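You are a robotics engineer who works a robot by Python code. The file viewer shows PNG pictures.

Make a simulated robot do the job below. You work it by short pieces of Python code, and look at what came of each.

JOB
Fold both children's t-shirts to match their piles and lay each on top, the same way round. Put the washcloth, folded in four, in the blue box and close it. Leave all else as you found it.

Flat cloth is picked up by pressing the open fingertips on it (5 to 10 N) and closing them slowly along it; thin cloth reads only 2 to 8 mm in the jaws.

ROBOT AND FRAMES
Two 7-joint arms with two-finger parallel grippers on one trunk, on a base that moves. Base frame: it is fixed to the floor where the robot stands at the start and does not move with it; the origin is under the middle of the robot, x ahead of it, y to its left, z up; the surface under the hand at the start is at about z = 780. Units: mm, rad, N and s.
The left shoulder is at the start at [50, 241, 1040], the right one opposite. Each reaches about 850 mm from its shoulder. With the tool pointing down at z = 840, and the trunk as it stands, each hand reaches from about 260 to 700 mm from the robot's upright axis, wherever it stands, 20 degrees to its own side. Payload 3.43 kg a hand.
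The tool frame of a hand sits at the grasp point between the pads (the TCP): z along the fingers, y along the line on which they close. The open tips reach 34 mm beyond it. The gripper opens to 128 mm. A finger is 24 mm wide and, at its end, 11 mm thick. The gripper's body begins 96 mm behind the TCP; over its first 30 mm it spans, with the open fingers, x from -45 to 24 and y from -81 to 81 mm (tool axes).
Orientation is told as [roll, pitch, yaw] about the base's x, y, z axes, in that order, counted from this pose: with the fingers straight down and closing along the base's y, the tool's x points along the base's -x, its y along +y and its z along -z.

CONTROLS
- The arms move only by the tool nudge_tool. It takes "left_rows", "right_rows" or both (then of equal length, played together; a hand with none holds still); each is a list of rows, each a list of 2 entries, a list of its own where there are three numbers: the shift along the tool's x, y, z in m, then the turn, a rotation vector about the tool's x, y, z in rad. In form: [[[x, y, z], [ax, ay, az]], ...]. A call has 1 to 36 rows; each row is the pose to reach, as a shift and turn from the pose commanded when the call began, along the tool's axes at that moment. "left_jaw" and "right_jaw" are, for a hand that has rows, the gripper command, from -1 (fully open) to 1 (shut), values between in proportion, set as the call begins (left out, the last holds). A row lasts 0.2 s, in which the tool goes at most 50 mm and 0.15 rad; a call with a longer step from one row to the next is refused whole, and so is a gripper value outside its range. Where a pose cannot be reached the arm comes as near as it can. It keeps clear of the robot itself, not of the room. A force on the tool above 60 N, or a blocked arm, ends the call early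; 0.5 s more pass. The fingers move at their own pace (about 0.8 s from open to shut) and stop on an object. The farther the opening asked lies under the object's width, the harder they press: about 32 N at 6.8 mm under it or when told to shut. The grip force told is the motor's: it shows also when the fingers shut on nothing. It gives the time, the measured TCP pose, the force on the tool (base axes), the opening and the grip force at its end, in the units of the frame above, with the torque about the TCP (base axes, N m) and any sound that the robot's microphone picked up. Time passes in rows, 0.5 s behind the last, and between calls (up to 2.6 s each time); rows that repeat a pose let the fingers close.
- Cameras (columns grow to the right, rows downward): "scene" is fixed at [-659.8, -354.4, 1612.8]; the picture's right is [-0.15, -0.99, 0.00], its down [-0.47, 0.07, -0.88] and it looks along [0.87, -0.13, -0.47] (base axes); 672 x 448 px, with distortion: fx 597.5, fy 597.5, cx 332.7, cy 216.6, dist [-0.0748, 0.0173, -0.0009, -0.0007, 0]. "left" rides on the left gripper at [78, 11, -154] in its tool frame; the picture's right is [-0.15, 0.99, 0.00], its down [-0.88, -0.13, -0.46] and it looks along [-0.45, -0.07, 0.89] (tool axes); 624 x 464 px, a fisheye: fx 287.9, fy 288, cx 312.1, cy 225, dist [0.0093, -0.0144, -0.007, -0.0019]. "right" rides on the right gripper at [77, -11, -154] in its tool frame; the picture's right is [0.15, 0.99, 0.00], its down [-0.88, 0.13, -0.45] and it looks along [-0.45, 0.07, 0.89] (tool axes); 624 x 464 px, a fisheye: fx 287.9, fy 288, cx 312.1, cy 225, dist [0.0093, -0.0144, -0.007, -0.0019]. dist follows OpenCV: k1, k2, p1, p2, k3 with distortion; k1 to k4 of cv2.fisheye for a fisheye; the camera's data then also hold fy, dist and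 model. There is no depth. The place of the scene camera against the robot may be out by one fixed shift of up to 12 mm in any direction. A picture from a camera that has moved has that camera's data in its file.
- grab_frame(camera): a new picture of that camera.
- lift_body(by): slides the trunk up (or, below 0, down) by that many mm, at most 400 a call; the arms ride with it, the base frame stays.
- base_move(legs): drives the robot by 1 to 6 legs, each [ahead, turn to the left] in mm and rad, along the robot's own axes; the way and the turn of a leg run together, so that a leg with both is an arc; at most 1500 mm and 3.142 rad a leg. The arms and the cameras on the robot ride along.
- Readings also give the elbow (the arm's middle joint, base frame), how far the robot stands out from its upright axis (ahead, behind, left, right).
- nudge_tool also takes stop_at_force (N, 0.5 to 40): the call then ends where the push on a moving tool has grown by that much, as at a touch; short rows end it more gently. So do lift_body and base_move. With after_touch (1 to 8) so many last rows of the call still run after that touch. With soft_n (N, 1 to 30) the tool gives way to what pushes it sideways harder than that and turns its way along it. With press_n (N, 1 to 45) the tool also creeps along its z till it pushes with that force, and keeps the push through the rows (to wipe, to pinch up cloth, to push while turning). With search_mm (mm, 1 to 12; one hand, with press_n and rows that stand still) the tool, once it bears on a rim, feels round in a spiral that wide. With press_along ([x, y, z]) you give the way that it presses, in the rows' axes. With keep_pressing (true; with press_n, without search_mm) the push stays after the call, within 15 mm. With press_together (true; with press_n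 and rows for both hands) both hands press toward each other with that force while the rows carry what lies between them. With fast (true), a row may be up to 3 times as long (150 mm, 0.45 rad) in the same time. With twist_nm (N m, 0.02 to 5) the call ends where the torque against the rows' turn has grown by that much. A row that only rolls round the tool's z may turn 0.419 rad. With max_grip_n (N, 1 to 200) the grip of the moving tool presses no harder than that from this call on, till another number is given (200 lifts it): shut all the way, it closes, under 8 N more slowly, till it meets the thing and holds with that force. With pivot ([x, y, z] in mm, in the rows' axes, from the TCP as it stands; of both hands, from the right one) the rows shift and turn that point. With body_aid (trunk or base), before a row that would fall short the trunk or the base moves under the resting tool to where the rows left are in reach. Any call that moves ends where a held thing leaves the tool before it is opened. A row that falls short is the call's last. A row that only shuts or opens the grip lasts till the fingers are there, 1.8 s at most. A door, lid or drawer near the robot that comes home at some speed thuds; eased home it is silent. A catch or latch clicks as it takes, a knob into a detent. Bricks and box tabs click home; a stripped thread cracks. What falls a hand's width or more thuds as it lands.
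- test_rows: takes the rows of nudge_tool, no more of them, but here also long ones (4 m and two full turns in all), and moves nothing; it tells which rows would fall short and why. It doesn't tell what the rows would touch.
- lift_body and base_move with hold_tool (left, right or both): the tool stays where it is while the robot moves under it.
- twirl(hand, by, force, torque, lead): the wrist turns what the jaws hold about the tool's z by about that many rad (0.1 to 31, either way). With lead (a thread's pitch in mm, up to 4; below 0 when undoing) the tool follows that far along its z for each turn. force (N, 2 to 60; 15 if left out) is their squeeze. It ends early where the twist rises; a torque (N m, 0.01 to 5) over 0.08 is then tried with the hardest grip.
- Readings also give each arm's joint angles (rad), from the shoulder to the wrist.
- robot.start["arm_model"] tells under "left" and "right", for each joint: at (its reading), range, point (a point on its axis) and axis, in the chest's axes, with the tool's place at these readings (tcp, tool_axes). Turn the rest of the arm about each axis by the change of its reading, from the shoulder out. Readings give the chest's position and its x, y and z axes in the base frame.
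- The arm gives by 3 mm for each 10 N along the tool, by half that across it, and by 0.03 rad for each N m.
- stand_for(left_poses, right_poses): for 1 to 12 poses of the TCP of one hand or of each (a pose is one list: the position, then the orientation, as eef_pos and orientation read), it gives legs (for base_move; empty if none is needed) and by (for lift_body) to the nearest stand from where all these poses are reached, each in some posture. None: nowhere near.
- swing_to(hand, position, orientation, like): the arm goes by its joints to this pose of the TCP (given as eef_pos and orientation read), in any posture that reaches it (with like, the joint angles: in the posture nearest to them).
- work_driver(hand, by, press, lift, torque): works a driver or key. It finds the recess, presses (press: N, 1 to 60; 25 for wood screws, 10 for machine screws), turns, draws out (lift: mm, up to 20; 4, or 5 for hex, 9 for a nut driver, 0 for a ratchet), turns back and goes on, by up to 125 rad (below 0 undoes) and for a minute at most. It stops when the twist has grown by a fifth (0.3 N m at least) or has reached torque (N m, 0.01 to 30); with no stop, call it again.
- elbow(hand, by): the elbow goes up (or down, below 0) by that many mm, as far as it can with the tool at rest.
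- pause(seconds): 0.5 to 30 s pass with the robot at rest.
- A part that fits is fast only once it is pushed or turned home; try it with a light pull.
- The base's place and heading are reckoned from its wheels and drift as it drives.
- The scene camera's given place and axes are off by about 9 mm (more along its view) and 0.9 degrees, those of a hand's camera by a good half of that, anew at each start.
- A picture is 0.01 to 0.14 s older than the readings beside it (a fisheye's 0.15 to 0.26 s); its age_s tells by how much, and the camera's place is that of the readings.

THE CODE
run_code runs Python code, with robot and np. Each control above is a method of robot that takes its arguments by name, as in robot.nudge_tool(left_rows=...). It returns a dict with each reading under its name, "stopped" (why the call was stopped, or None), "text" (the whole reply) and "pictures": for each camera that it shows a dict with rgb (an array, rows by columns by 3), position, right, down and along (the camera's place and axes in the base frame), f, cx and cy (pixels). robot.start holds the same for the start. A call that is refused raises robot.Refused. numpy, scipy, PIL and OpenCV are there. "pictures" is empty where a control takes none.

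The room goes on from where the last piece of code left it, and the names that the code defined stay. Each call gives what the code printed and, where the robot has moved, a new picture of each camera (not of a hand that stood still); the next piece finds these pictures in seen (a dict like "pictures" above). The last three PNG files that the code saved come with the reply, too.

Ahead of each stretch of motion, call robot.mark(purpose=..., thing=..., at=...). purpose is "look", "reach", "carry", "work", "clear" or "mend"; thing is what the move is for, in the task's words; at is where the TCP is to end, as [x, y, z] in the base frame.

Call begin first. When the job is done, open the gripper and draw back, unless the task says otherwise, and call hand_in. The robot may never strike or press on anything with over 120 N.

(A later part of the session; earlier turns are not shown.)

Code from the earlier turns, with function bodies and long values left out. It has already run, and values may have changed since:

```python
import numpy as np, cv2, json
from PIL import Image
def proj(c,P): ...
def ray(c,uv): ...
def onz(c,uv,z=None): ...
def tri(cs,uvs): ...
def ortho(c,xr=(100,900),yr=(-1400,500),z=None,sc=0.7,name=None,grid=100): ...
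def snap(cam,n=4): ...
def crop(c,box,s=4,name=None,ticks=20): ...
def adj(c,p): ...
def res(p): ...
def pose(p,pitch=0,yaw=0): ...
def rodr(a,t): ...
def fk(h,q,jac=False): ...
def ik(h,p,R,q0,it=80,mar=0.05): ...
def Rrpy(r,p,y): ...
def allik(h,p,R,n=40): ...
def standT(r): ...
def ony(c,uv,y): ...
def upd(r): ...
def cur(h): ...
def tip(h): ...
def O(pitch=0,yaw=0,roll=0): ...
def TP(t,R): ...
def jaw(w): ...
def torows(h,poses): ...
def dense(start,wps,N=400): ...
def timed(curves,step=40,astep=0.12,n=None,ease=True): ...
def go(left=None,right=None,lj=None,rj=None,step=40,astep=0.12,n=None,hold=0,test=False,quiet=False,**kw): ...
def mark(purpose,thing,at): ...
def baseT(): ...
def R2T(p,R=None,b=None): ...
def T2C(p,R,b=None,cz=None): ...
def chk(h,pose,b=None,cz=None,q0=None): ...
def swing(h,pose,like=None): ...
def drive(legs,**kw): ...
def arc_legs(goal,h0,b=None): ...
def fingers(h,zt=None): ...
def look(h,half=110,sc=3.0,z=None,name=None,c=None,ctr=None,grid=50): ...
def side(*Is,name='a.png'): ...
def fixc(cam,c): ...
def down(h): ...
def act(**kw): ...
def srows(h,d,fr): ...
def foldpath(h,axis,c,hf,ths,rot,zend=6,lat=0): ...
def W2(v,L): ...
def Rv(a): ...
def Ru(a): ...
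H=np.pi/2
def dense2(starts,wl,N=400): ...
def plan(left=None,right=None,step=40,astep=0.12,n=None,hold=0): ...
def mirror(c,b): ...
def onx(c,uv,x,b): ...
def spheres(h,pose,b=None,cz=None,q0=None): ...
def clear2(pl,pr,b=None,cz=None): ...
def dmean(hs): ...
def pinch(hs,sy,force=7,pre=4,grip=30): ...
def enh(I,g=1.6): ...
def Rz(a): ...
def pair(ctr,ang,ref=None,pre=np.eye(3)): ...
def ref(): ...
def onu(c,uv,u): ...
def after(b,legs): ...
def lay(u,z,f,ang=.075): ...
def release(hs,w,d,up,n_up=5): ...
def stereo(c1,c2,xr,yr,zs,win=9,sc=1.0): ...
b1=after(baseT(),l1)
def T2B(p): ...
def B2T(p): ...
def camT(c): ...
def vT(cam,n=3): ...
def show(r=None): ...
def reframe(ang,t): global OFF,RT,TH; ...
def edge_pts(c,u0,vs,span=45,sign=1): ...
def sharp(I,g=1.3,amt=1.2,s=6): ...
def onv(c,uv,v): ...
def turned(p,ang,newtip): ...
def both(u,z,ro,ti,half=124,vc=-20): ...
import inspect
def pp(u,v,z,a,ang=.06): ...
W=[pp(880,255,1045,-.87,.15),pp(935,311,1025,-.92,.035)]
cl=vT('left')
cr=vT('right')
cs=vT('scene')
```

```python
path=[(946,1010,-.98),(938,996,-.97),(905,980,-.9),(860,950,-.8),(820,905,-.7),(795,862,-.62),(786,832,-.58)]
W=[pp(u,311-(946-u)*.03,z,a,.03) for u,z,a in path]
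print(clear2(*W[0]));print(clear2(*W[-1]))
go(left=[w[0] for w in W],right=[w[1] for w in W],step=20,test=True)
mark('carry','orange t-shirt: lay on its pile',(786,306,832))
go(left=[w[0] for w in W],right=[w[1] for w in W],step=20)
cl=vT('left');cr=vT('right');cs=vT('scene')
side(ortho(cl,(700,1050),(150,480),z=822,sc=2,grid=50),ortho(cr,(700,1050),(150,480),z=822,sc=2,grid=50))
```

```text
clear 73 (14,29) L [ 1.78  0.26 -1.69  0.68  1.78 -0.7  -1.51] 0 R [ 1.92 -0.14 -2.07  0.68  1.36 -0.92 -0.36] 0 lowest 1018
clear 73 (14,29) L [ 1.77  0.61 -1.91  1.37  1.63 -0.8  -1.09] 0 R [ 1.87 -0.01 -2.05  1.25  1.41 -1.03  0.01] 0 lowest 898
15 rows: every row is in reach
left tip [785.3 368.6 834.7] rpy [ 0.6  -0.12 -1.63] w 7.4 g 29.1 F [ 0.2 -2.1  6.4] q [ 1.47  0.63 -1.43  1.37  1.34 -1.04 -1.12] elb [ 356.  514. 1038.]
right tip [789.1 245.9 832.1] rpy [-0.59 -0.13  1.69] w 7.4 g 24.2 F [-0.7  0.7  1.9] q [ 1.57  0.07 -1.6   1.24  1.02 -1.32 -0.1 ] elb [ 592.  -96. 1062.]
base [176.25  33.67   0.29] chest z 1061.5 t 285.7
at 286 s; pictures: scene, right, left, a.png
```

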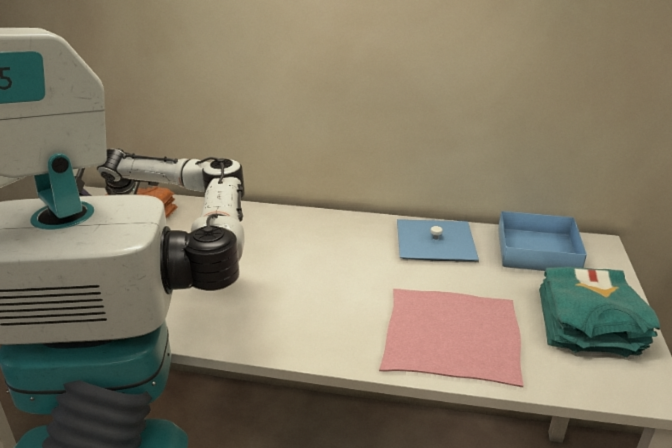

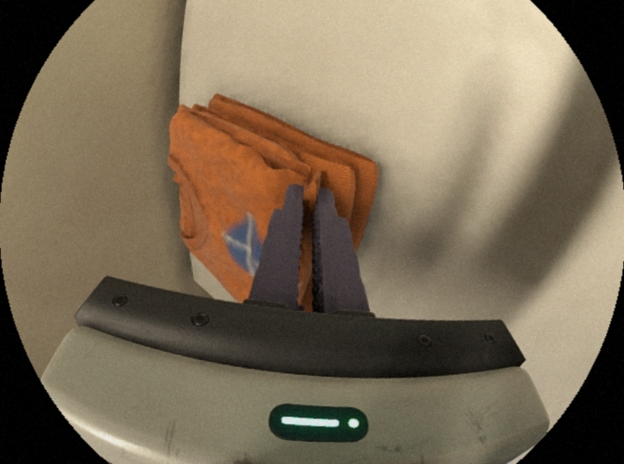

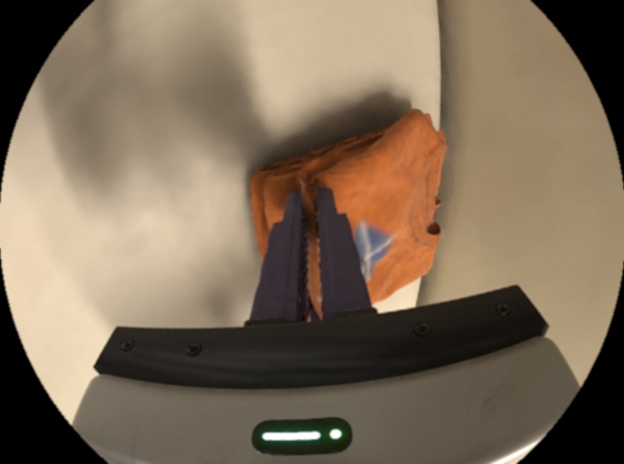

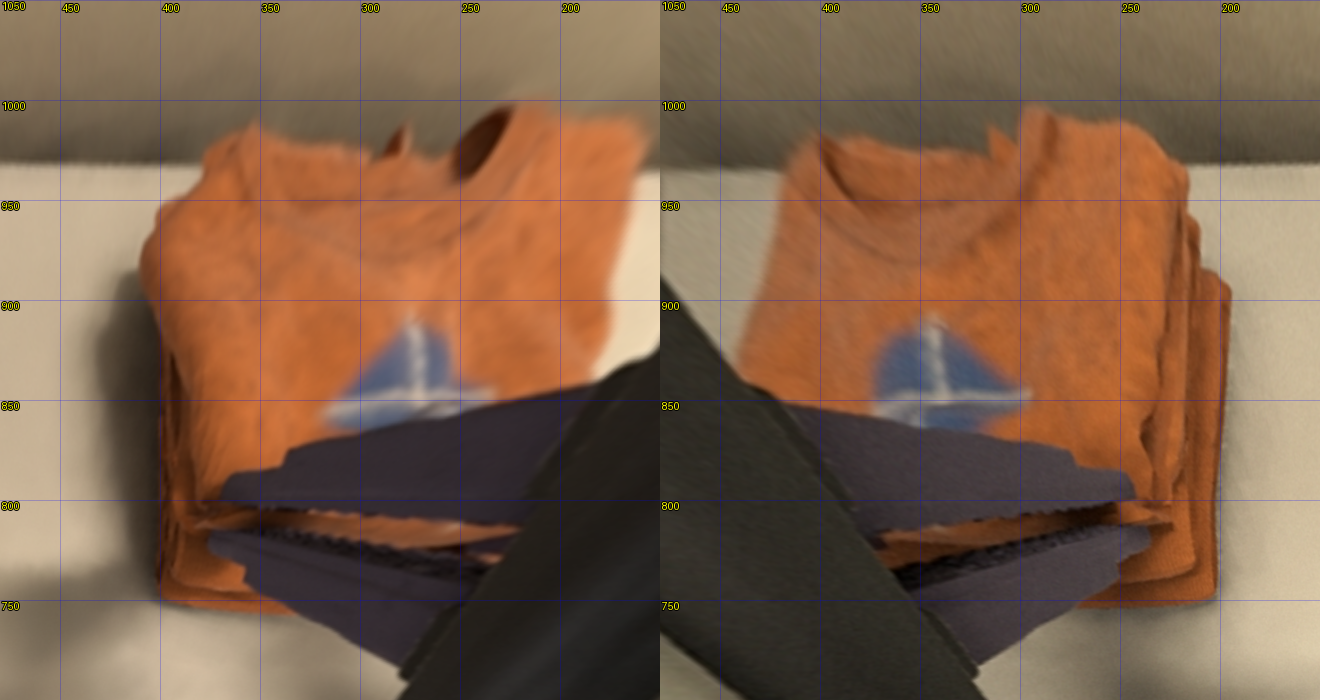

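```python
mark('clear','orange t-shirt',(700,290,960))
up={}
Wf=[pp(735,303,905,-.58,.03),pp(700,290,975,-.45,.1)]
up={'left':[w[0] for w in Wf],'right':[w[1] for w in Wf]}
print(clear2(*Wf[-1]))
r=release(['left','right'],34,(-4,0,-2),up)
cl=vT('left');cr=vT('right');cs=vT('scene')
side(ortho(cl,(700,1050),(150,480),z=830,sc=2,grid=50),ortho(cr,(700,1050),(150,480),z=830,sc=2,grid=50))
side(Image.fromarray(cl['rgb']).crop((212,50,512,320)).resize((750,675),Image.LANCZOS),Image.fromarray(cr['rgb']).crop((112,50,412,320)).resize((750,675),Image.LANCZOS),name='b.png')
```

```text
clear 73 (14,29) L [ 2.06  0.71 -1.78  1.58  1.78 -1.24 -0.93] 0 R [ 2.11  0.11 -1.79  1.39  1.7  -1.31 -0.15] 0 lowest 1057
left tip [694.5 351.5 973.4] rpy [ 0.45 -0.13 -1.54] w 34.3 g 0.0 F [ 1.9 -2.  -0.4] q [ 1.77  0.7  -1.36  1.56  1.56 -1.47 -0.92] elb [ 334.  526. 1114.]
right tip [706.5 228.8 974.5] rpy [-0.45 -0.13  1.74] w 33.5 g 0.1 F [-0.6 -1.  -0.7] q [ 1.81  0.12 -1.39  1.39  1.34 -1.61 -0.16] elb [ 586. -113. 1139.]
base [176.25  33.67   0.29] chest z 1061.7 t 288.4
at 288 s; pictures: scene, right, left, a.png, b.png
```

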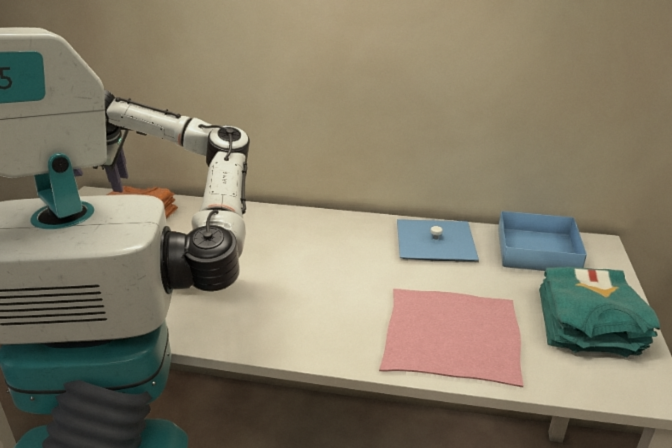

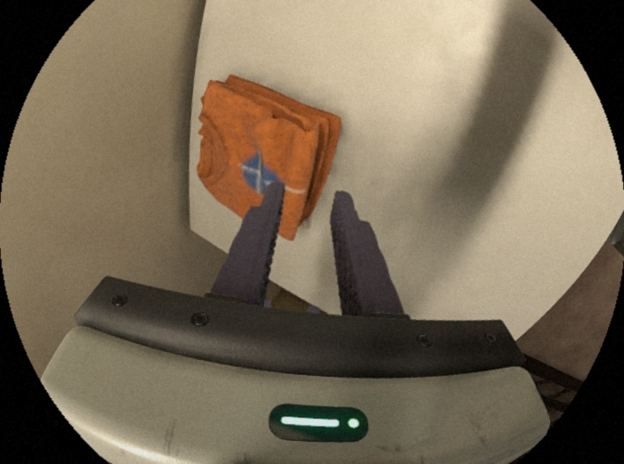

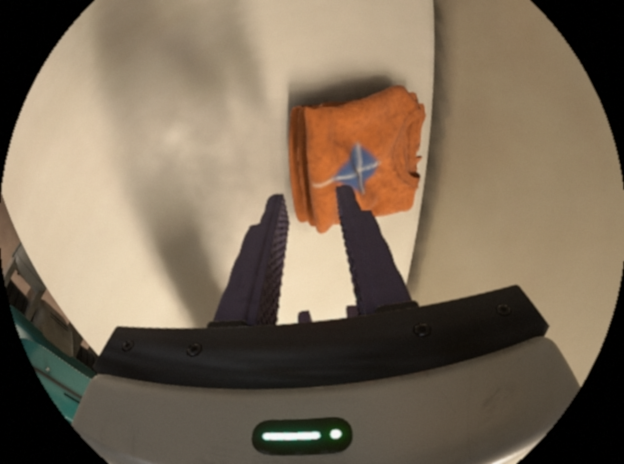

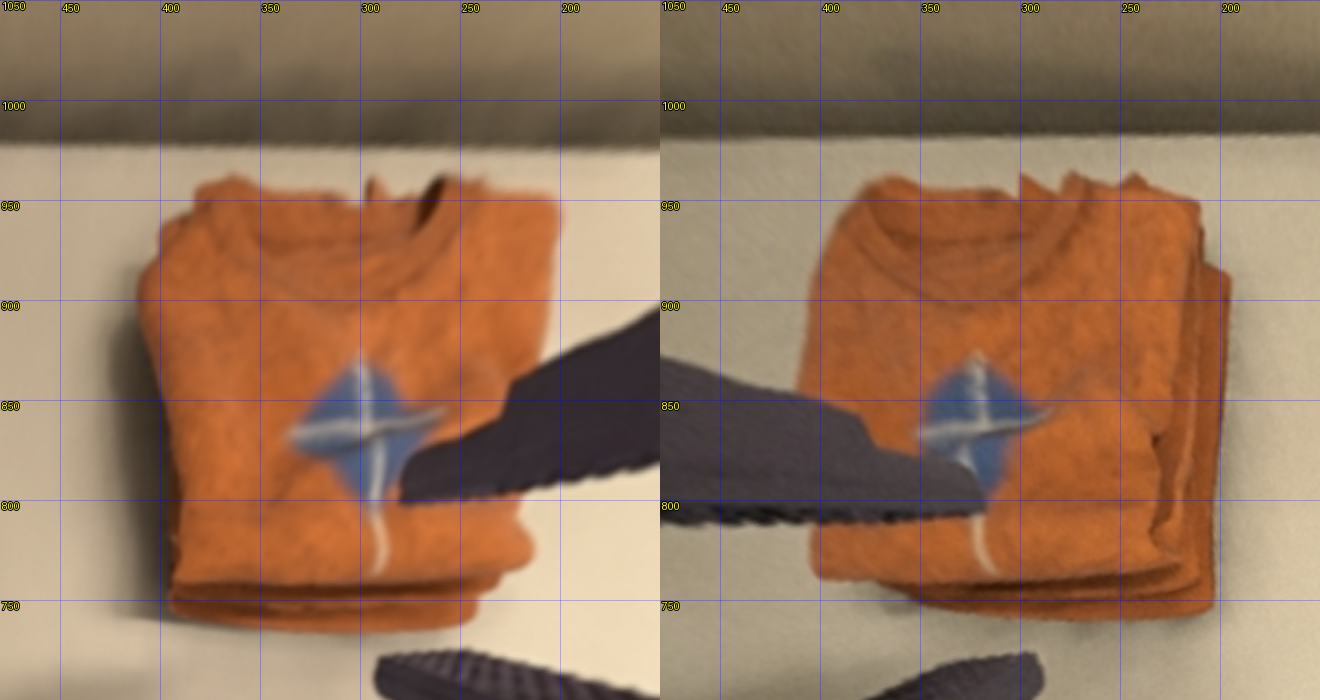

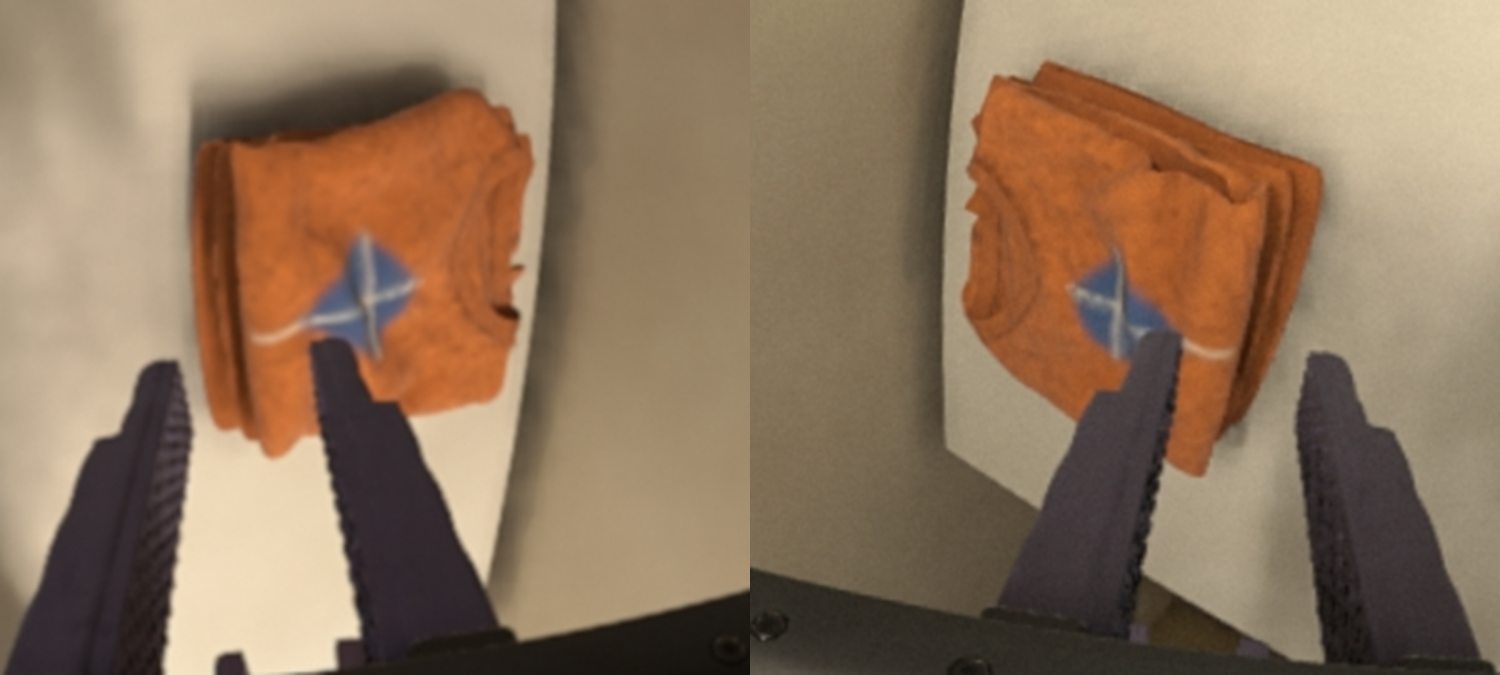

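```python
def hmap(c1,c2,xr,yr,zs,sc=1.0,win=15):
    sco=[]
    for z in zs:
        A=[]
        for c in(c1,c2):
            a=np.asarray(ortho(c,xr,yr,z=z,sc=sc,grid=0)).astype(np.float32);g=np.log(a.sum(2)+30)
            g=cv2.GaussianBlur(g,(0,0),1.2*sc)-cv2.GaussianBlur(g,(0,0),6*sc);A.append(g)
        f=lambda x:cv2.GaussianBlur(x,(0,0),win*sc/2)
        sco.append(f(A[0]*A[1])/np.sqrt(f(A[0]**2)*f(A[1]**2)+1e-9))
    sco=np.array(sco);return np.array(zs)[sco.argmax(0)],sco.max(0)
Z,S=hmap(cl,cr,(750,980),(200,410),np.arange(805,875,2.))
for i in range(10,230,20): print(980-i,[ (int(Z[i,j]) if S[i,j]>.55 else '  -') for j in range(15,210,20)])
print([410-j for j in range(15,210,20)])
print(tri([cl,cr],[(212+367/2.5,50+303/2.5),(112+(1117-750)/2.5,50+308/2.5)]))
```

```text
970 [831, 825, 827, 823, 825, 865, 865, 867, 873, 873]
950 [829, 829, 829, 829, 829, 831, '  -', '  -', 827, 835]
930 [825, '  -', '  -', 833, 833, '  -', '  -', '  -', '  -', 835]
910 ['  -', '  -', 839, 841, 847, '  -', '  -', 847, '  -', '  -']
890 ['  -', 841, 843, 845, 845, 847, 849, 847, '  -', '  -']
870 ['  -', '  -', '  -', '  -', 849, 847, 845, 845, '  -', '  -']
850 ['  -', '  -', '  -', 853, 849, 849, '  -', '  -', '  -', '  -']
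830 ['  -', '  -', '  -', 847, 849, 849, '  -', '  -', '  -', '  -']
810 ['  -', '  -', '  -', 861, 861, '  -', '  -', '  -', '  -', '  -']
790 ['  -', '  -', '  -', '  -', 809, '  -', '  -', '  -', '  -', '  -']
770 ['  -', '  -', 827, 813, 811, 805, 805, 811, '  -', '  -']
[395, 375, 355, 335, 315, 295, 275, 255, 235, 215]
(array([822.25, 305.21, 851.5 ]), [1.2693681453288799, 1.2693681453288885])
at 288 s; pictures: none, as the robot has not moved
```

```python
def patpose(u,v,z,a=-1.25,sp=-.27,half=20,ang=.03,w=100):
    out=[]
    for s,y in((1,-H),(-1,H)):
        R=Rz(ang)@Rv(a)@O(sp,y)
        dn=R[:,1]*np.sign(-R[2,1])        # toward the lower finger
        t=np.array([u,v,z])+Rz(ang)@np.array([0,s*half,0])-dn*(w/2+11)
        out.append(TP(t,R))
    return out
P=patpose(912,309,830);print(clear2(*P))
for p,R in P:
    print('tip',(p+34*R[:,2]).round(), 'body corners',[(p+R@np.array([x,y,-96.])).round().tolist() for x in(-45,24) for y in(-81,81)])
P1=patpose(905,309,875)
go(left=[P1[0]],right=[P1[1]],test=True)
```

```text
clear 17 (12,13) L [ 1.58  0.41 -1.94  1.06  0.16 -0.06  0.15] 0 R [ 1.78 -0.22 -2.45  0.92  0.71 -0.75  0.53] 0 lowest 853
tip [931. 330. 888.] body corners [[775.0, 316.0, 854.0], [826.0, 318.0, 1008.0], [791.0, 383.0, 849.0], [842.0, 385.0, 1002.0]]
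tip [932. 290. 888.] body corners [[827.0, 295.0, 1008.0], [776.0, 294.0, 854.0], [846.0, 229.0, 1002.0], [795.0, 228.0, 849.0]]
9 rows: every row is in reach
at 288 s; pictures: scene
```

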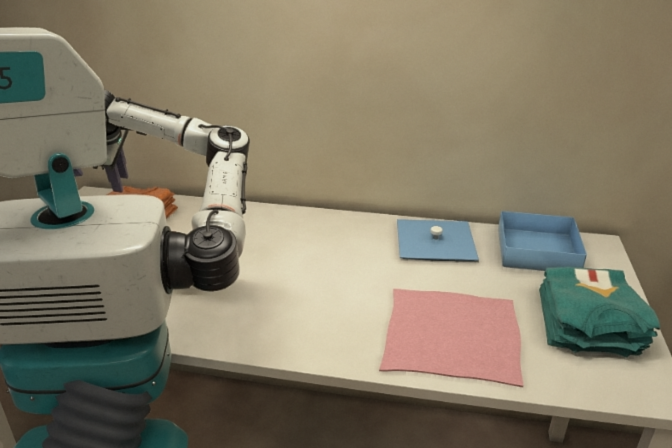

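```python
for a,sp,hf in[(-1.15,-.35,22),(-1.2,-.38,20),(-1.25,-.4,18)]:
    P=patpose(905,309,828,a,sp,hf);print(clear2(*P))
    for p,R in P: print('  tip',(p+34*R[:,2]).round(), 'body low',[(p+R@np.array([x,y,-96.])).round().tolist() for x in(-45,24) for y in(-81,81) if (R@np.array([0,y,0]))[2]<0])
```

```text
clear 23 (13,12) L [ 1.79  0.26 -2.46  0.94  1.03  0.24 -0.24] 0 R [ 1.79 -0.12 -2.35  0.98  0.73 -0.64  0.44] 0 lowest 862
  tip [929. 332. 884.] body low [[771.0, 329.0, 866.0], [790.0, 395.0, 856.0]]
  tip [931. 288. 884.] body low [[772.0, 281.0, 866.0], [796.0, 217.0, 856.0]]
clear 19 (12,13) L [ 1.68  0.36 -2.18  0.95  0.65  0.19 -0.14] 0 R [ 1.79 -0.11 -2.37  1.02  0.59 -0.65  0.56] 0 lowest 855
  tip [926. 330. 885.] body low [[769.0, 331.0, 859.0], [791.0, 396.0, 850.0]]
  tip [928. 290. 885.] body low [[771.0, 279.0, 859.0], [796.0, 215.0, 850.0]]
clear 16 (12,13) L [ 1.57  0.43 -1.95  0.97  0.32  0.16 -0.02] 0 R [ 1.79 -0.11 -2.4   1.05  0.47 -0.68  0.67] 0 lowest 849
  tip [924. 328. 886.] body low [[768.0, 332.0, 852.0], [791.0, 396.0, 844.0]]
  tip [925. 292. 886.] body low [[769.0, 278.0, 852.0], [797.0, 215.0, 844.0]]
at 288 s; pictures: none, as the robot has not moved
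```

```python
a,sp,hf=-1.12,-.25,26
P0=patpose(860,307,905,-.95,-.22,34);P1=patpose(893,309,860,a,sp,hf);P2=patpose(893,309,824,a,sp,hf)
print(clear2(*P0));print(clear2(*P1));print(clear2(*P2))
go(left=[P0[0],P1[0]],right=[P0[1],P1[1]],test=True)
mark('reach','orange t-shirt: pat it flat',(915,309,915))
go(left=[P0[0],P1[0]],right=[P0[1],P1[1]],lj=100,rj=100)
mark('work','orange t-shirt: pat it flat',(915,309,880))
r=go(left=[P2[0]],right=[P2[1]],n=7,stop_at_force=9)
print(r['stopped'])
```

```text
clear 39 (14,29) L [ 1.81  0.46 -1.86  1.12  1.69 -0.54 -1.23] 0 R [ 1.94 -0.08 -2.11  0.99  1.24 -0.88 -0.06] 0 lowest 966
clear 29 (12,13) L [ 1.92  0.29 -2.45  1.11  1.2   0.05 -0.38] 0 R [ 1.86 -0.15 -2.31  0.98  0.94 -0.76  0.27] 0 lowest 900
clear 29 (12,13) L [ 1.77  0.35 -2.26  1.08  0.86 -0.02 -0.23] 0 R [ 1.8  -0.18 -2.36  0.95  0.88 -0.75  0.35] 0 lowest 864
9 rows: every row is in reach
left tip [919.5 336.4 914.5] rpy [ 1.13 -0.1  -1.76] w 99.8 g 0.0 F [-1.4  0.   1.9] q [ 1.39  0.45 -1.33  1.09  1.19 -0.51 -1.28] elb [ 392.  472. 1014.]
right tip [920.5 282.6 914.7] rpy [-1.14 -0.11  1.82] w 99.8 g 0.0 F [-2.6  0.8 -1. ] q [ 1.58 -0.01 -1.72  0.98  0.53 -0.99 -0.03] elb [ 583.  -71. 1062.]
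base [176.25  33.67   0.29] chest z 1062.5 t 290.6
left tip [918.  336.2 883.8] rpy [ 1.14 -0.11 -1.76] w 99.1 g 0.1 F [-2.4 -1.7  9.8] q [ 1.33  0.44 -1.33  1.08  1.17 -0.45 -1.29] elb [389. 470. 997.]
right tip [920.3 283.5 885.7] rpy [-1.14 -0.11  1.83] w 98.7 g 0.1 F [-0.3 -0.1  7.1] q [ 1.54 -0.03 -1.76  0.95  0.49 -0.95  0.02] elb [ 580.  -66. 1048.]
base [176.25  33.67   0.29] chest z 1062.6 t 292.6
None
at 293 s; pictures: scene, right, left
```

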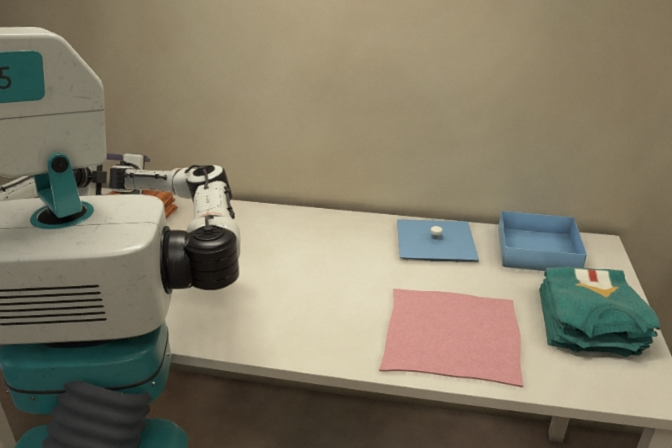

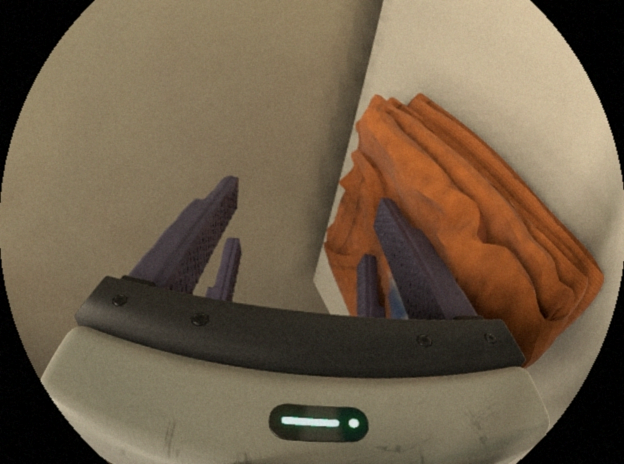

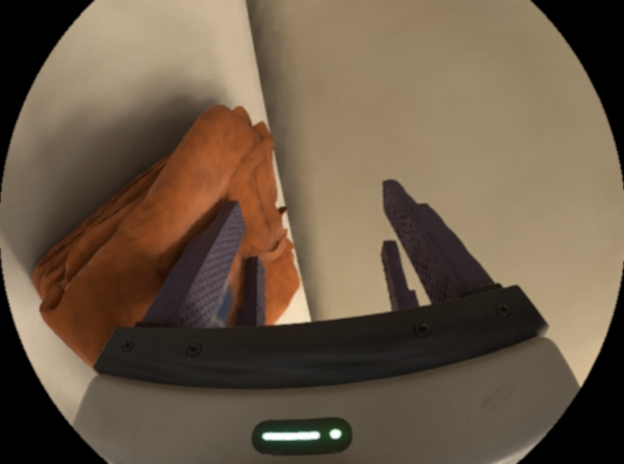

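```python
mark('clear','orange t-shirt',(700,270,990))
Pa=patpose(888,309,875,a,sp,hf+2);Wb=pp(800,300,975,-.8,.06);Wc=pp(700,270,990,-.45,.15)
go(left=[Pa[0],Wb[0],Wc[0]],right=[Pa[1],Wb[1],Wc[1]],lj=40,rj=40)
cl=vT('left');cr=vT('right');cs=vT('scene')
side(ortho(cl,(700,1050),(150,480),z=835,sc=2,grid=50),ortho(cr,(700,1050),(150,480),z=835,sc=2,grid=50))
Z,S=hmap(cl,cr,(750,980),(200,410),np.arange(805,875,2.))
for i in range(10,230,20): print(980-i,[ (int(Z[i,j]) if S[i,j]>.55 else '  -') for j in range(15,210,20)])
```

```text
left tip [691.9 330.1 985.3] rpy [ 0.45 -0.13 -1.49] w 40.2 g 0.0 F [ 0.2 -0.3  1.9] q [ 1.78  0.66 -1.35  1.59  1.54 -1.5  -0.8 ] elb [ 343.  518. 1121.]
right tip [710.  210.  985.3] rpy [-0.45 -0.13  1.79] w 39.4 g 0.1 F [ 0.7 -0.5  0. ] q [ 1.82  0.19 -1.37  1.43  1.38 -1.62 -0.23] elb [ 589. -134. 1142.]
base [176.25  33.67   0.29] chest z 1061.7 t 295.7
970 [827, 827, 827, 825, 827, 807, 873, 815, 827, '  -']
950 [829, 829, 831, 829, 831, 833, 837, 837, 829, 835]
930 [827, '  -', '  -', 835, 833, 833, '  -', 855, '  -', 833]
910 ['  -', '  -', 839, '  -', 847, '  -', 847, 845, '  -', '  -']
890 ['  -', '  -', 843, 843, 843, 843, 845, 845, '  -', '  -']
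870 ['  -', '  -', 845, 845, 849, 847, 843, 845, '  -', '  -']
850 ['  -', '  -', '  -', 849, 849, 849, '  -', '  -', '  -', '  -']
830 ['  -', '  -', '  -', 839, 849, 849, '  -', '  -', '  -', '  -']
810 ['  -', '  -', '  -', '  -', 851, 867, '  -', '  -', '  -', '  -']
790 ['  -', '  -', '  -', '  -', '  -', '  -', '  -', '  -', '  -', 813]
770 ['  -', '  -', 829, 833, 821, 857, 809, 815, 809, '  -']
at 296 s; pictures: scene, right, left, a.png
```

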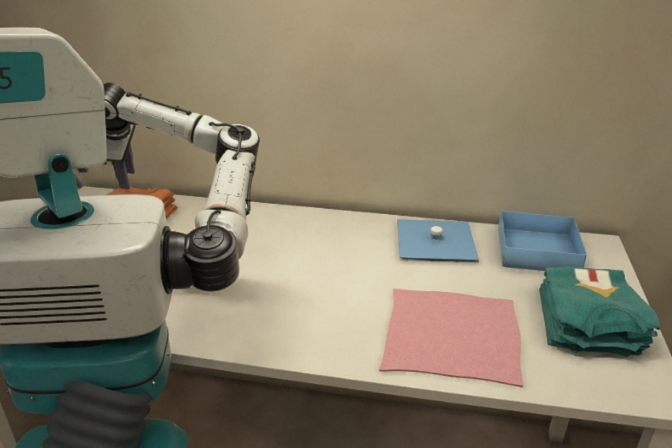

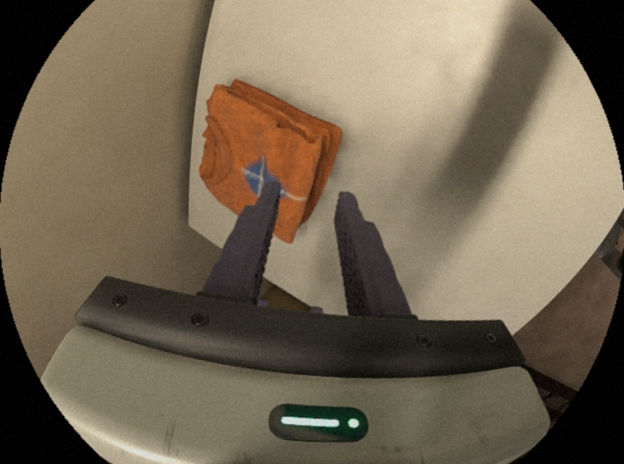

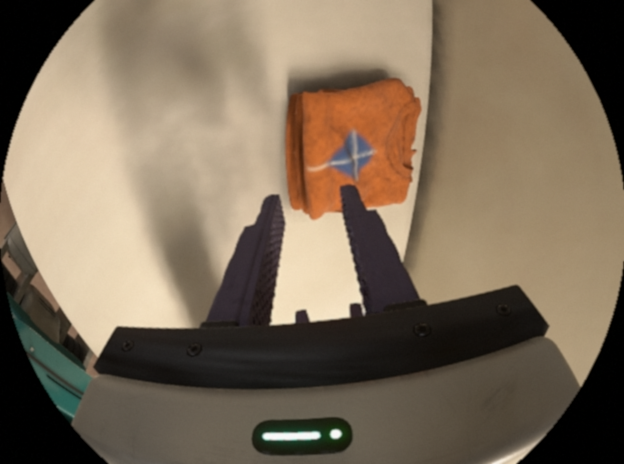

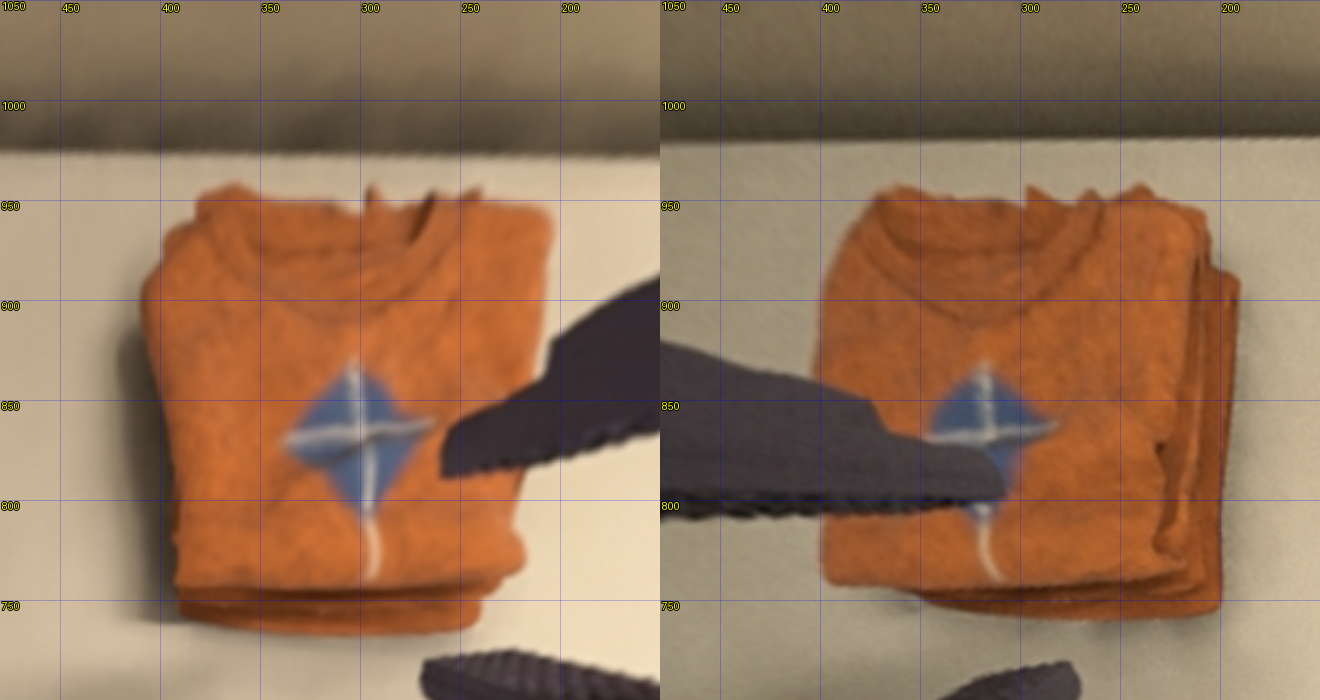

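```python
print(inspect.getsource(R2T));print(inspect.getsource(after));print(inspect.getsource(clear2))
b=np.array([118,-590,0.])
for u,z,a in[(390,785,0),(520,900,.15),(645,805,.35),(645,805,.5)]:
    print(u,a,clear2(TP((u,-498,z),Rv(a)@O(-.1,-H)),TP((u,-746,z),Rv(a)@O(-.1,H)),b,1062))
print('2nd fold')
for v,z,p,a in[(-497,785,-.45,0),(-620,890,-.45,-.15),(-745,805,-.45,-.4)]:
    print(chk('right',TP((592,v,z),Ru(a)@O(p,0)),b,1062))
print('box')
for v,z in[(-915,930),(-800,795)]:
    for p in(-.45,-.6): print(p,chk('right',TP((909,v,z),O(p,0)),b,1062))
print('lid')
for p in(-.5,-.7,-.9): print(p,chk('right',TP((905,-571,800),O(p,.13)),b,1062),chk('left',TP((905,-571,800),O(p,.13)),b,1062))
b1=after([[-70,-.55]]);print(b1,arc_legs((118,-600,0),-1.55,b1))
```

```text
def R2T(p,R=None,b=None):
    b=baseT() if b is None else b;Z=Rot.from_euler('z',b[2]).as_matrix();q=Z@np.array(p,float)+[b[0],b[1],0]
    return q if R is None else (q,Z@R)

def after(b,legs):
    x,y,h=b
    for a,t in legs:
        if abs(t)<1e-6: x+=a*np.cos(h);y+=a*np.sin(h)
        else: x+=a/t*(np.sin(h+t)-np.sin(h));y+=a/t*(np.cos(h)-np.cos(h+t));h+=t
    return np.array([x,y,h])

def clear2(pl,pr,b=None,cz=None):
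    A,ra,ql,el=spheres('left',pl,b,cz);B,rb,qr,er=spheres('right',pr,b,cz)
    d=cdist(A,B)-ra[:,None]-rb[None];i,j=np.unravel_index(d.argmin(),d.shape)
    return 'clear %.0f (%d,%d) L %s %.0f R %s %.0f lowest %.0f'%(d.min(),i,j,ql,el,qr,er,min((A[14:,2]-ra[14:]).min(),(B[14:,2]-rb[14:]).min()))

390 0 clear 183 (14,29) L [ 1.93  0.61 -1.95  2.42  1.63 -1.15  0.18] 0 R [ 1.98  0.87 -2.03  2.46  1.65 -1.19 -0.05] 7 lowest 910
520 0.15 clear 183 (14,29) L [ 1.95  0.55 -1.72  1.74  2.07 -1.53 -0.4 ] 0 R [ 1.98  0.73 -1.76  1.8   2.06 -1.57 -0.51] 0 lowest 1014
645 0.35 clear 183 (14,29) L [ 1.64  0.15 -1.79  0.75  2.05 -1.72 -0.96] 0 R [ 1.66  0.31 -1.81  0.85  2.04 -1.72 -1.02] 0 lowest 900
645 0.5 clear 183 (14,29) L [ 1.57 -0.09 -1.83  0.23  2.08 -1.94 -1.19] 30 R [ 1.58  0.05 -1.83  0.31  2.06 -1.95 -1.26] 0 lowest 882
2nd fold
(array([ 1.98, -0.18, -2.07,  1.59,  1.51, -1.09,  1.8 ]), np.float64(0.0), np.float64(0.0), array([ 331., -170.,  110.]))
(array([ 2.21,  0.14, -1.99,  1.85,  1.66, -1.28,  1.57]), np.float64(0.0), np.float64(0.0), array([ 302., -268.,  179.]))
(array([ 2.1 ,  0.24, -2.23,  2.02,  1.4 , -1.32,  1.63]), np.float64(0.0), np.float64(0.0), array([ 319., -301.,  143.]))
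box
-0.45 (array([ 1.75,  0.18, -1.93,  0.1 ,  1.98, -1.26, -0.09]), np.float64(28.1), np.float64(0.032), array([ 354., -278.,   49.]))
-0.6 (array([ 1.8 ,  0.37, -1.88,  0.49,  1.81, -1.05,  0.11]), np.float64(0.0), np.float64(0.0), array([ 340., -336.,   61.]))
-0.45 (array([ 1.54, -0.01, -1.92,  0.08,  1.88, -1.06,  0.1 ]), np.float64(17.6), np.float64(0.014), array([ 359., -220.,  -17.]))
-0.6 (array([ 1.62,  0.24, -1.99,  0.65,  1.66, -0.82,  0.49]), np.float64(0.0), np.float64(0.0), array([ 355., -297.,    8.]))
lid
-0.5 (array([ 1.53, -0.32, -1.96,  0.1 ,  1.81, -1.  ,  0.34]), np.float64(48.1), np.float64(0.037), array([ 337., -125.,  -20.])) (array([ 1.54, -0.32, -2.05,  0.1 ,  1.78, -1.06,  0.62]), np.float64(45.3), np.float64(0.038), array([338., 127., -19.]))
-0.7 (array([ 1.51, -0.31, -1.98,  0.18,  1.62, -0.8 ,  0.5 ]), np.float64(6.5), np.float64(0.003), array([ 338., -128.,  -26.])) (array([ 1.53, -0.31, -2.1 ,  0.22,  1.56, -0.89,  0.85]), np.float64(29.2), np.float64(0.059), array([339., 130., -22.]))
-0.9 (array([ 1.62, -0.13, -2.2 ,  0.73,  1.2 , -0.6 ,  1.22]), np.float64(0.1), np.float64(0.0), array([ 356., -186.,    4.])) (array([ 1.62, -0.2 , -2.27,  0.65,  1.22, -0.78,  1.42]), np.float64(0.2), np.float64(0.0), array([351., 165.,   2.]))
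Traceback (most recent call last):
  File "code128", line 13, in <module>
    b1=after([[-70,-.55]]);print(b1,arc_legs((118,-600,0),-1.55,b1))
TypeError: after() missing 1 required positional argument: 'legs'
at 296 s; pictures: none, as the robot has not moved
```

```python
TL=R2T((340,125,990),O(-.1,-H));TR=R2T((340,-125,990),O(-.1,H))
mark('reach','washcloth',(452,-610,990))
go(left=[TP(*TL)],right=[TP(*TR)],lj=36,rj=36,step=45,quiet=True)
l1=[[-70,-.6]];b1=after(baseT(),l1);legs=l1+arc_legs((114,-615,0),-1.68,b1);print(np.round(legs,2),after(baseT(),legs))
r=drive(legs)
cl=vT('left');cr=vT('right');cs=vT('scene')
side(ortho(cl,(300,750),(-850,-400),z=781,sc=1.5,grid=50),ortho(cr,(300,750),(-850,-400),z=781,sc=1.5,grid=50))
for c in(cl,cr): print(edge_pts(c,337,np.arange(-850,-350,50)).round(1).tolist())
```

```text
[[-70.    -0.6 ]
 [  0.    -1.37]
 [575.33   0.  ]
 [117.29   1.68]] [ 114. -615.    0.]
left tip [ 453.5 -462.1  990.5] rpy [-0.  -0.1 -1.5] w 36.3 g 0.1 F [ 0.3 -0.2  1.9] q [ 1.91  0.69 -1.27  2.    2.06 -1.81 -0.14] elb [ 374. -166. 1150.]
right tip [ 469.9 -711.8  989.1] rpy [ 0.   -0.1   1.64] w 35.5 g 0.0 F [ 0.4 -0.2 -0.1] q [ 1.9   0.71 -1.26  2.01  2.06 -1.81 -0.14] elb [  435. -1017.  1147.]
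base [ 118.31 -611.04    0.07] chest z 1061.9 t 310.1
[[350.0, -850.0], [362.0, -800.0], [373.0, -750.0], [331.5, -600.0], [331.5, -550.0], [332.0, -500.0], [332.5, -450.0], [333.0, -400.0]]
[[333.5, -850.0], [330.0, -800.0], [334.0, -750.0], [333.0, -700.0], [332.5, -650.0], [333.5, -600.0], [375.0, -500.0], [354.0, -450.0], [335.0, -400.0]]
at 310 s; pictures: scene, right, left, a.png
```

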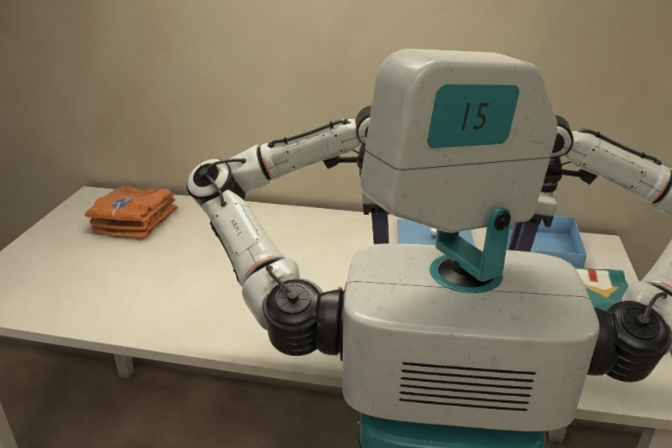

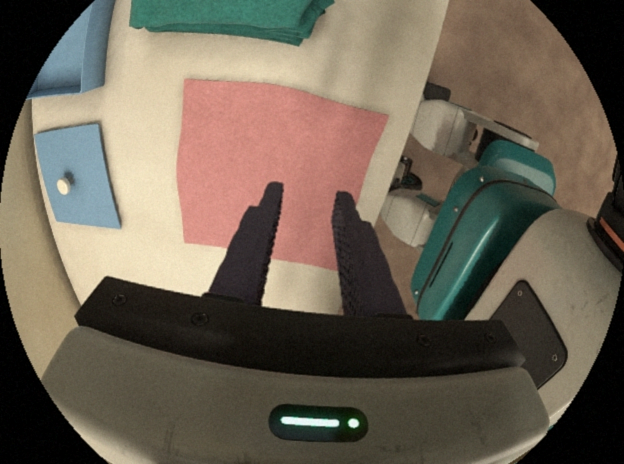

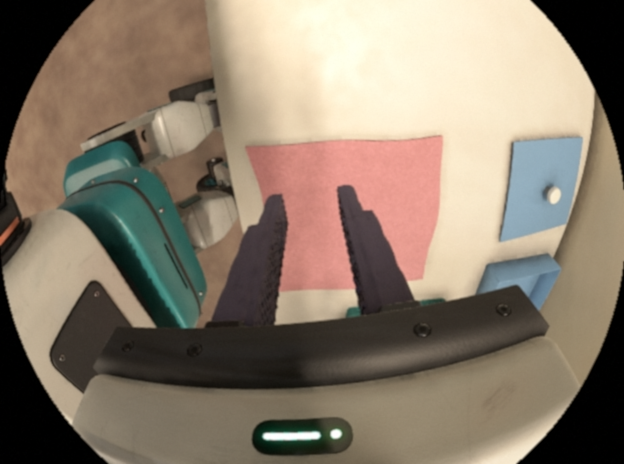

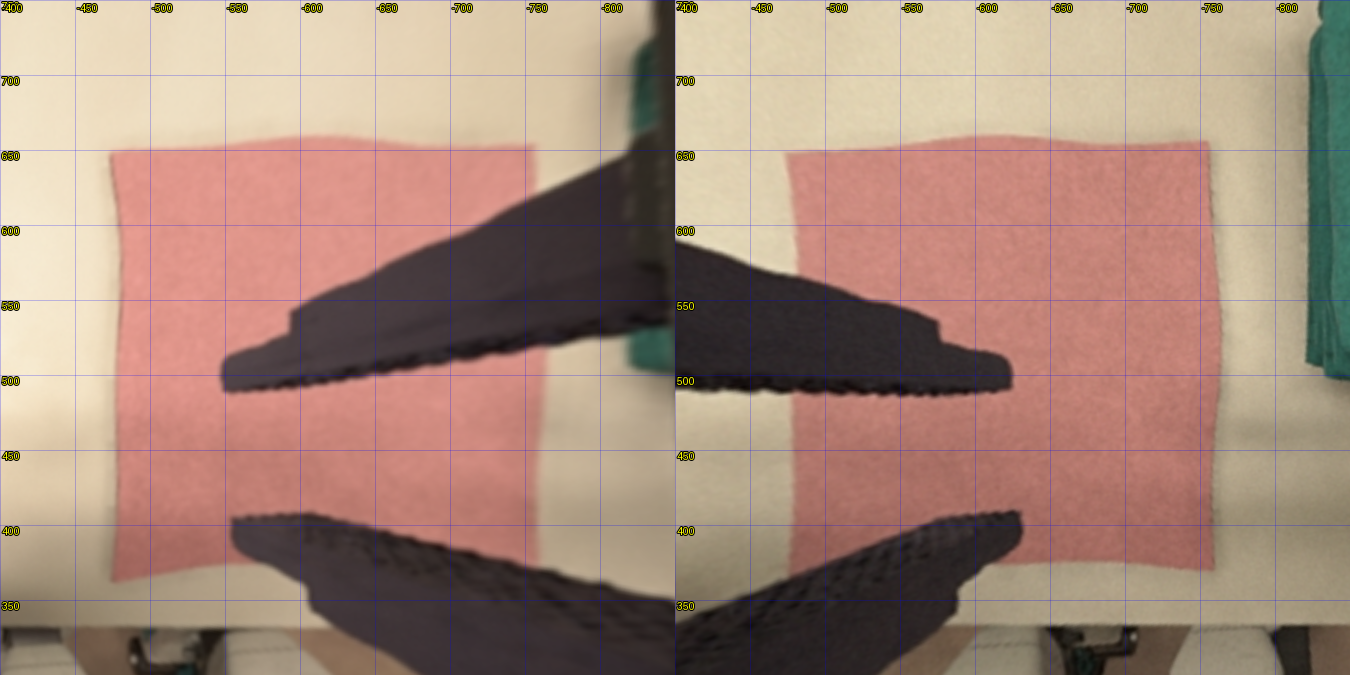

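```python
reframe(0,(4,-5));print(baseT())
cl=vT('left');cr=vT('right')
def mask_pink(I):
    a=np.asarray(I).astype(float);return (a[...,0]>1.25*a[...,1])&(a[...,0]>110)
def outline(c,xr,yr,z,sc=2):
    I=ortho(c,xr,yr,z=z,sc=sc,grid=0);m=mask_pink(I);return m
m=outline(cl,(330,700),(-800,-440),782)|outline(cr,(330,700),(-800,-440),782)
for v in(-485,-497,-520,-720,-747,-757):
    j=int((-440-v)*2);i=np.where(m[:,j])[0];print(v,700-i.max()/2,700-i.min()/2)
for u in(385,420,520,600,645):
    i=int((700-u)*2);j=np.where(m[i])[0];print('u',u,-440-j.min()/2,-440-j.max()/2)
for sp in(0,.12,.2):
    print(sp,clear2(TP((385,-497,784),O(sp,-H)),TP((392,-747,784),O(sp,H))))
print(clear2(TP((632,-497,805),Rv(.4)@O(0,-H)),TP((638,-747,805),Rv(.4)@O(-.1,H))))
```

```text
[ 122.31 -616.04    0.07]
-485 366.0 653.5
-497 368.5 654.0
-520 372.5 654.5
-720 378.0 657.5
-747 375.0 659.5
-757 374.5 660.0
u 385 -480.0 -764.0
u 420 -482.5 -762.5
u 520 -482.5 -768.5
u 600 -484.0 -763.0
u 645 -478.0 -761.5
0 clear 154 (35,35) L [ 1.94  0.53 -1.94  2.39  1.67 -1.22  0.15] 0 R [ 1.99  0.7  -2.02  2.46  1.66 -1.23  0.17] 7 lowest 910
0.12 clear 89 (35,35) L [ 1.94  0.39 -1.93  2.33  1.71 -1.31  0.2 ] 0 R [ 1.97  0.58 -1.99  2.45  1.69 -1.31  0.27] 0 lowest 906
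0.2 clear 47 (35,35) L [ 1.94  0.3  -1.92  2.28  1.75 -1.36  0.23] 0 R [ 1.97  0.49 -1.98  2.4   1.72 -1.36  0.31] 0 lowest 902
clear 171 (14,29) L [ 1.63 -0.   -1.83  0.59  2.02 -1.83 -1.05] 0 R [ 1.66  0.39 -1.81  0.96  2.07 -1.72 -0.92] 0 lowest 894
at 310 s; pictures: none, as the robot has not moved
```

```python
RLw=Rv(-.03)@O(-.04,-H);RRw=Rv(-.03)@O(.1,H)
L=[TP((400,-495,880),RLw),TP((384,-498,802),RLw)];Rr=[TP((408,-742,880),RRw),TP((391,-746,802),RRw)]
print(clear2(L[-1],Rr[-1]))
go(left=L,right=Rr,test=True)
mark('reach','washcloth: near corners',(388,-622,802))
go(left=L,right=Rr,lj=32,rj=32,step=35)
side(look('left',70,4.5,z=782,grid=25),look('right',70,4.5,z=782,grid=25))
```

```text
clear 136 (35,35) L [ 1.98  0.58 -1.91  2.43  1.69 -1.21  0.14] 0 R [ 2.03  0.59 -1.96  2.46  1.74 -1.31  0.27] 3 lowest 923
8 rows: every row is in reach
left tip [ 383.7 -496.9  802.6] rpy [ 0.03 -0.04 -1.57] w 32.0 g 0.1 F [ 0.6 -1.6  1.3] q [ 1.62  0.63 -1.57  2.44  1.58 -1.52  0.17] elb [ 407. -186. 1075.]
right tip [ 391.5 -745.2  802.9] rpy [-0.03  0.1   1.57] w 32.4 g 0.1 F [-0.   0.1  0.3] q [ 1.65  0.67 -1.6   2.49  1.62 -1.63  0.33] elb [  461. -1009.  1082.]
base [ 122.4  -616.01    0.07] chest z 1062.3 t 313.0
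at 313 s; pictures: scene, right, left, a.png
```

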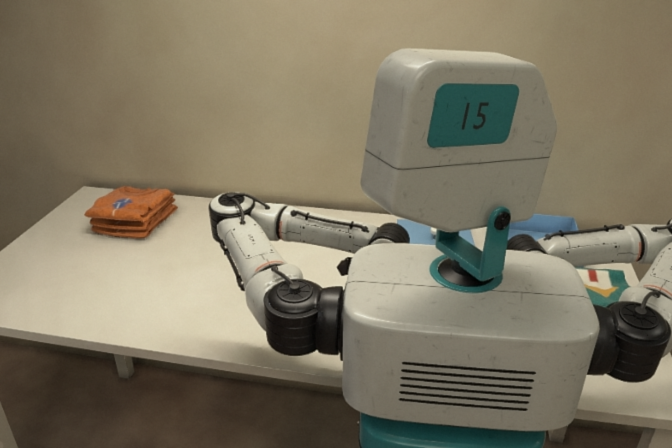

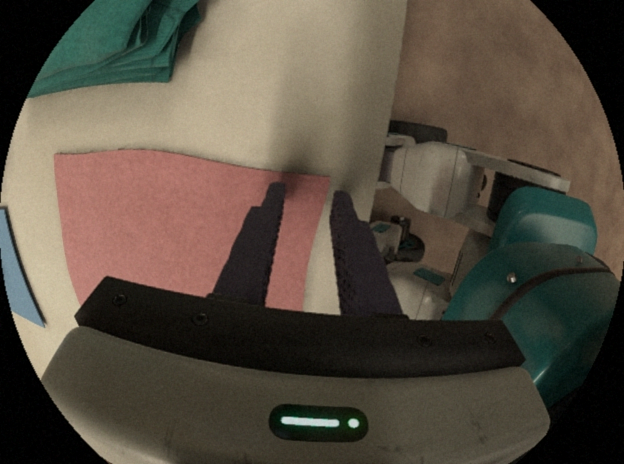

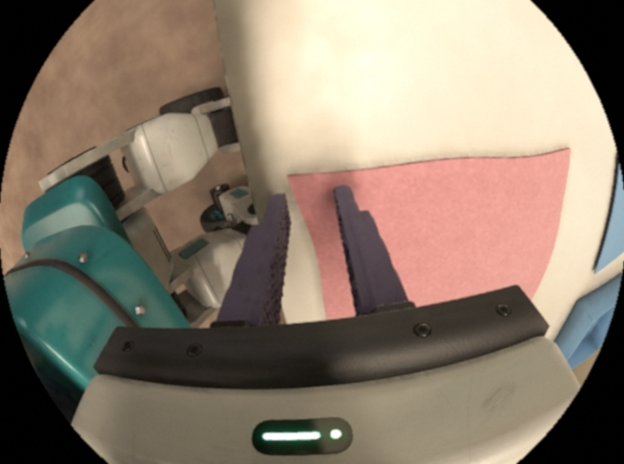

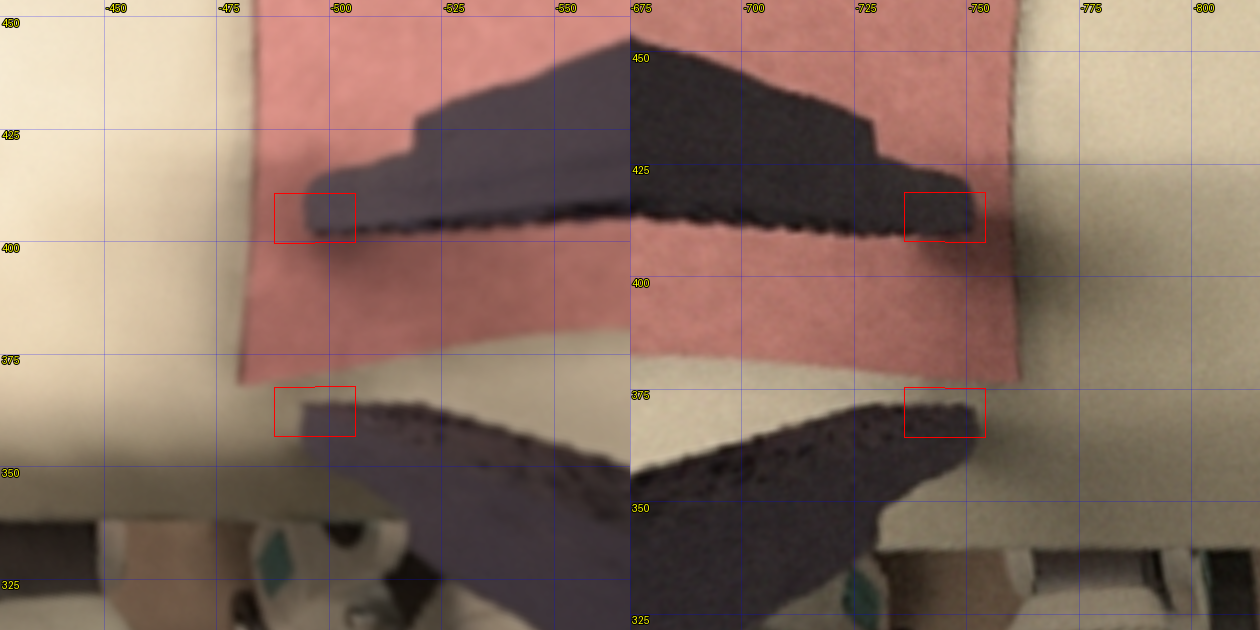

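```python
mark('reach','washcloth: near corners',(390,-622,785))
go(left=[TP((386,-497,786),RLw)],right=[TP((393,-745,786),RRw)],n=2,quiet=True)
mark('work','washcloth: pinch the corners',(400,-622,782))
r=pinch(['left','right'],[10,-10],force=7)
side(look('left',70,4.5,z=782,grid=25),look('right',70,4.5,z=782,grid=25))
```

```text
pressed [('left', 783.0, 7.0), ('right', 783.8, 3.9)]
 more right 783.2 7.6
left tip [ 396.3 -497.9  783.1] rpy [ 0.03 -0.03 -1.58] w 4.3 g 32.9 F [-0.8 -1.6  8.2] q [ 1.58  0.62 -1.62  2.4   1.51 -1.51  0.13] elb [ 409. -189. 1063.]
right tip [ 403.  -745.   783.7] rpy [-0.04  0.1   1.57] w 4.3 g 32.2 F [ 1.6 -0.2  6.8] q [ 1.61  0.67 -1.65  2.46  1.54 -1.62  0.29] elb [  460. -1012.  1070.]
base [ 122.4  -616.01    0.07] chest z 1062.3 t 317.6
at 318 s; pictures: scene, right, left, a.png
```

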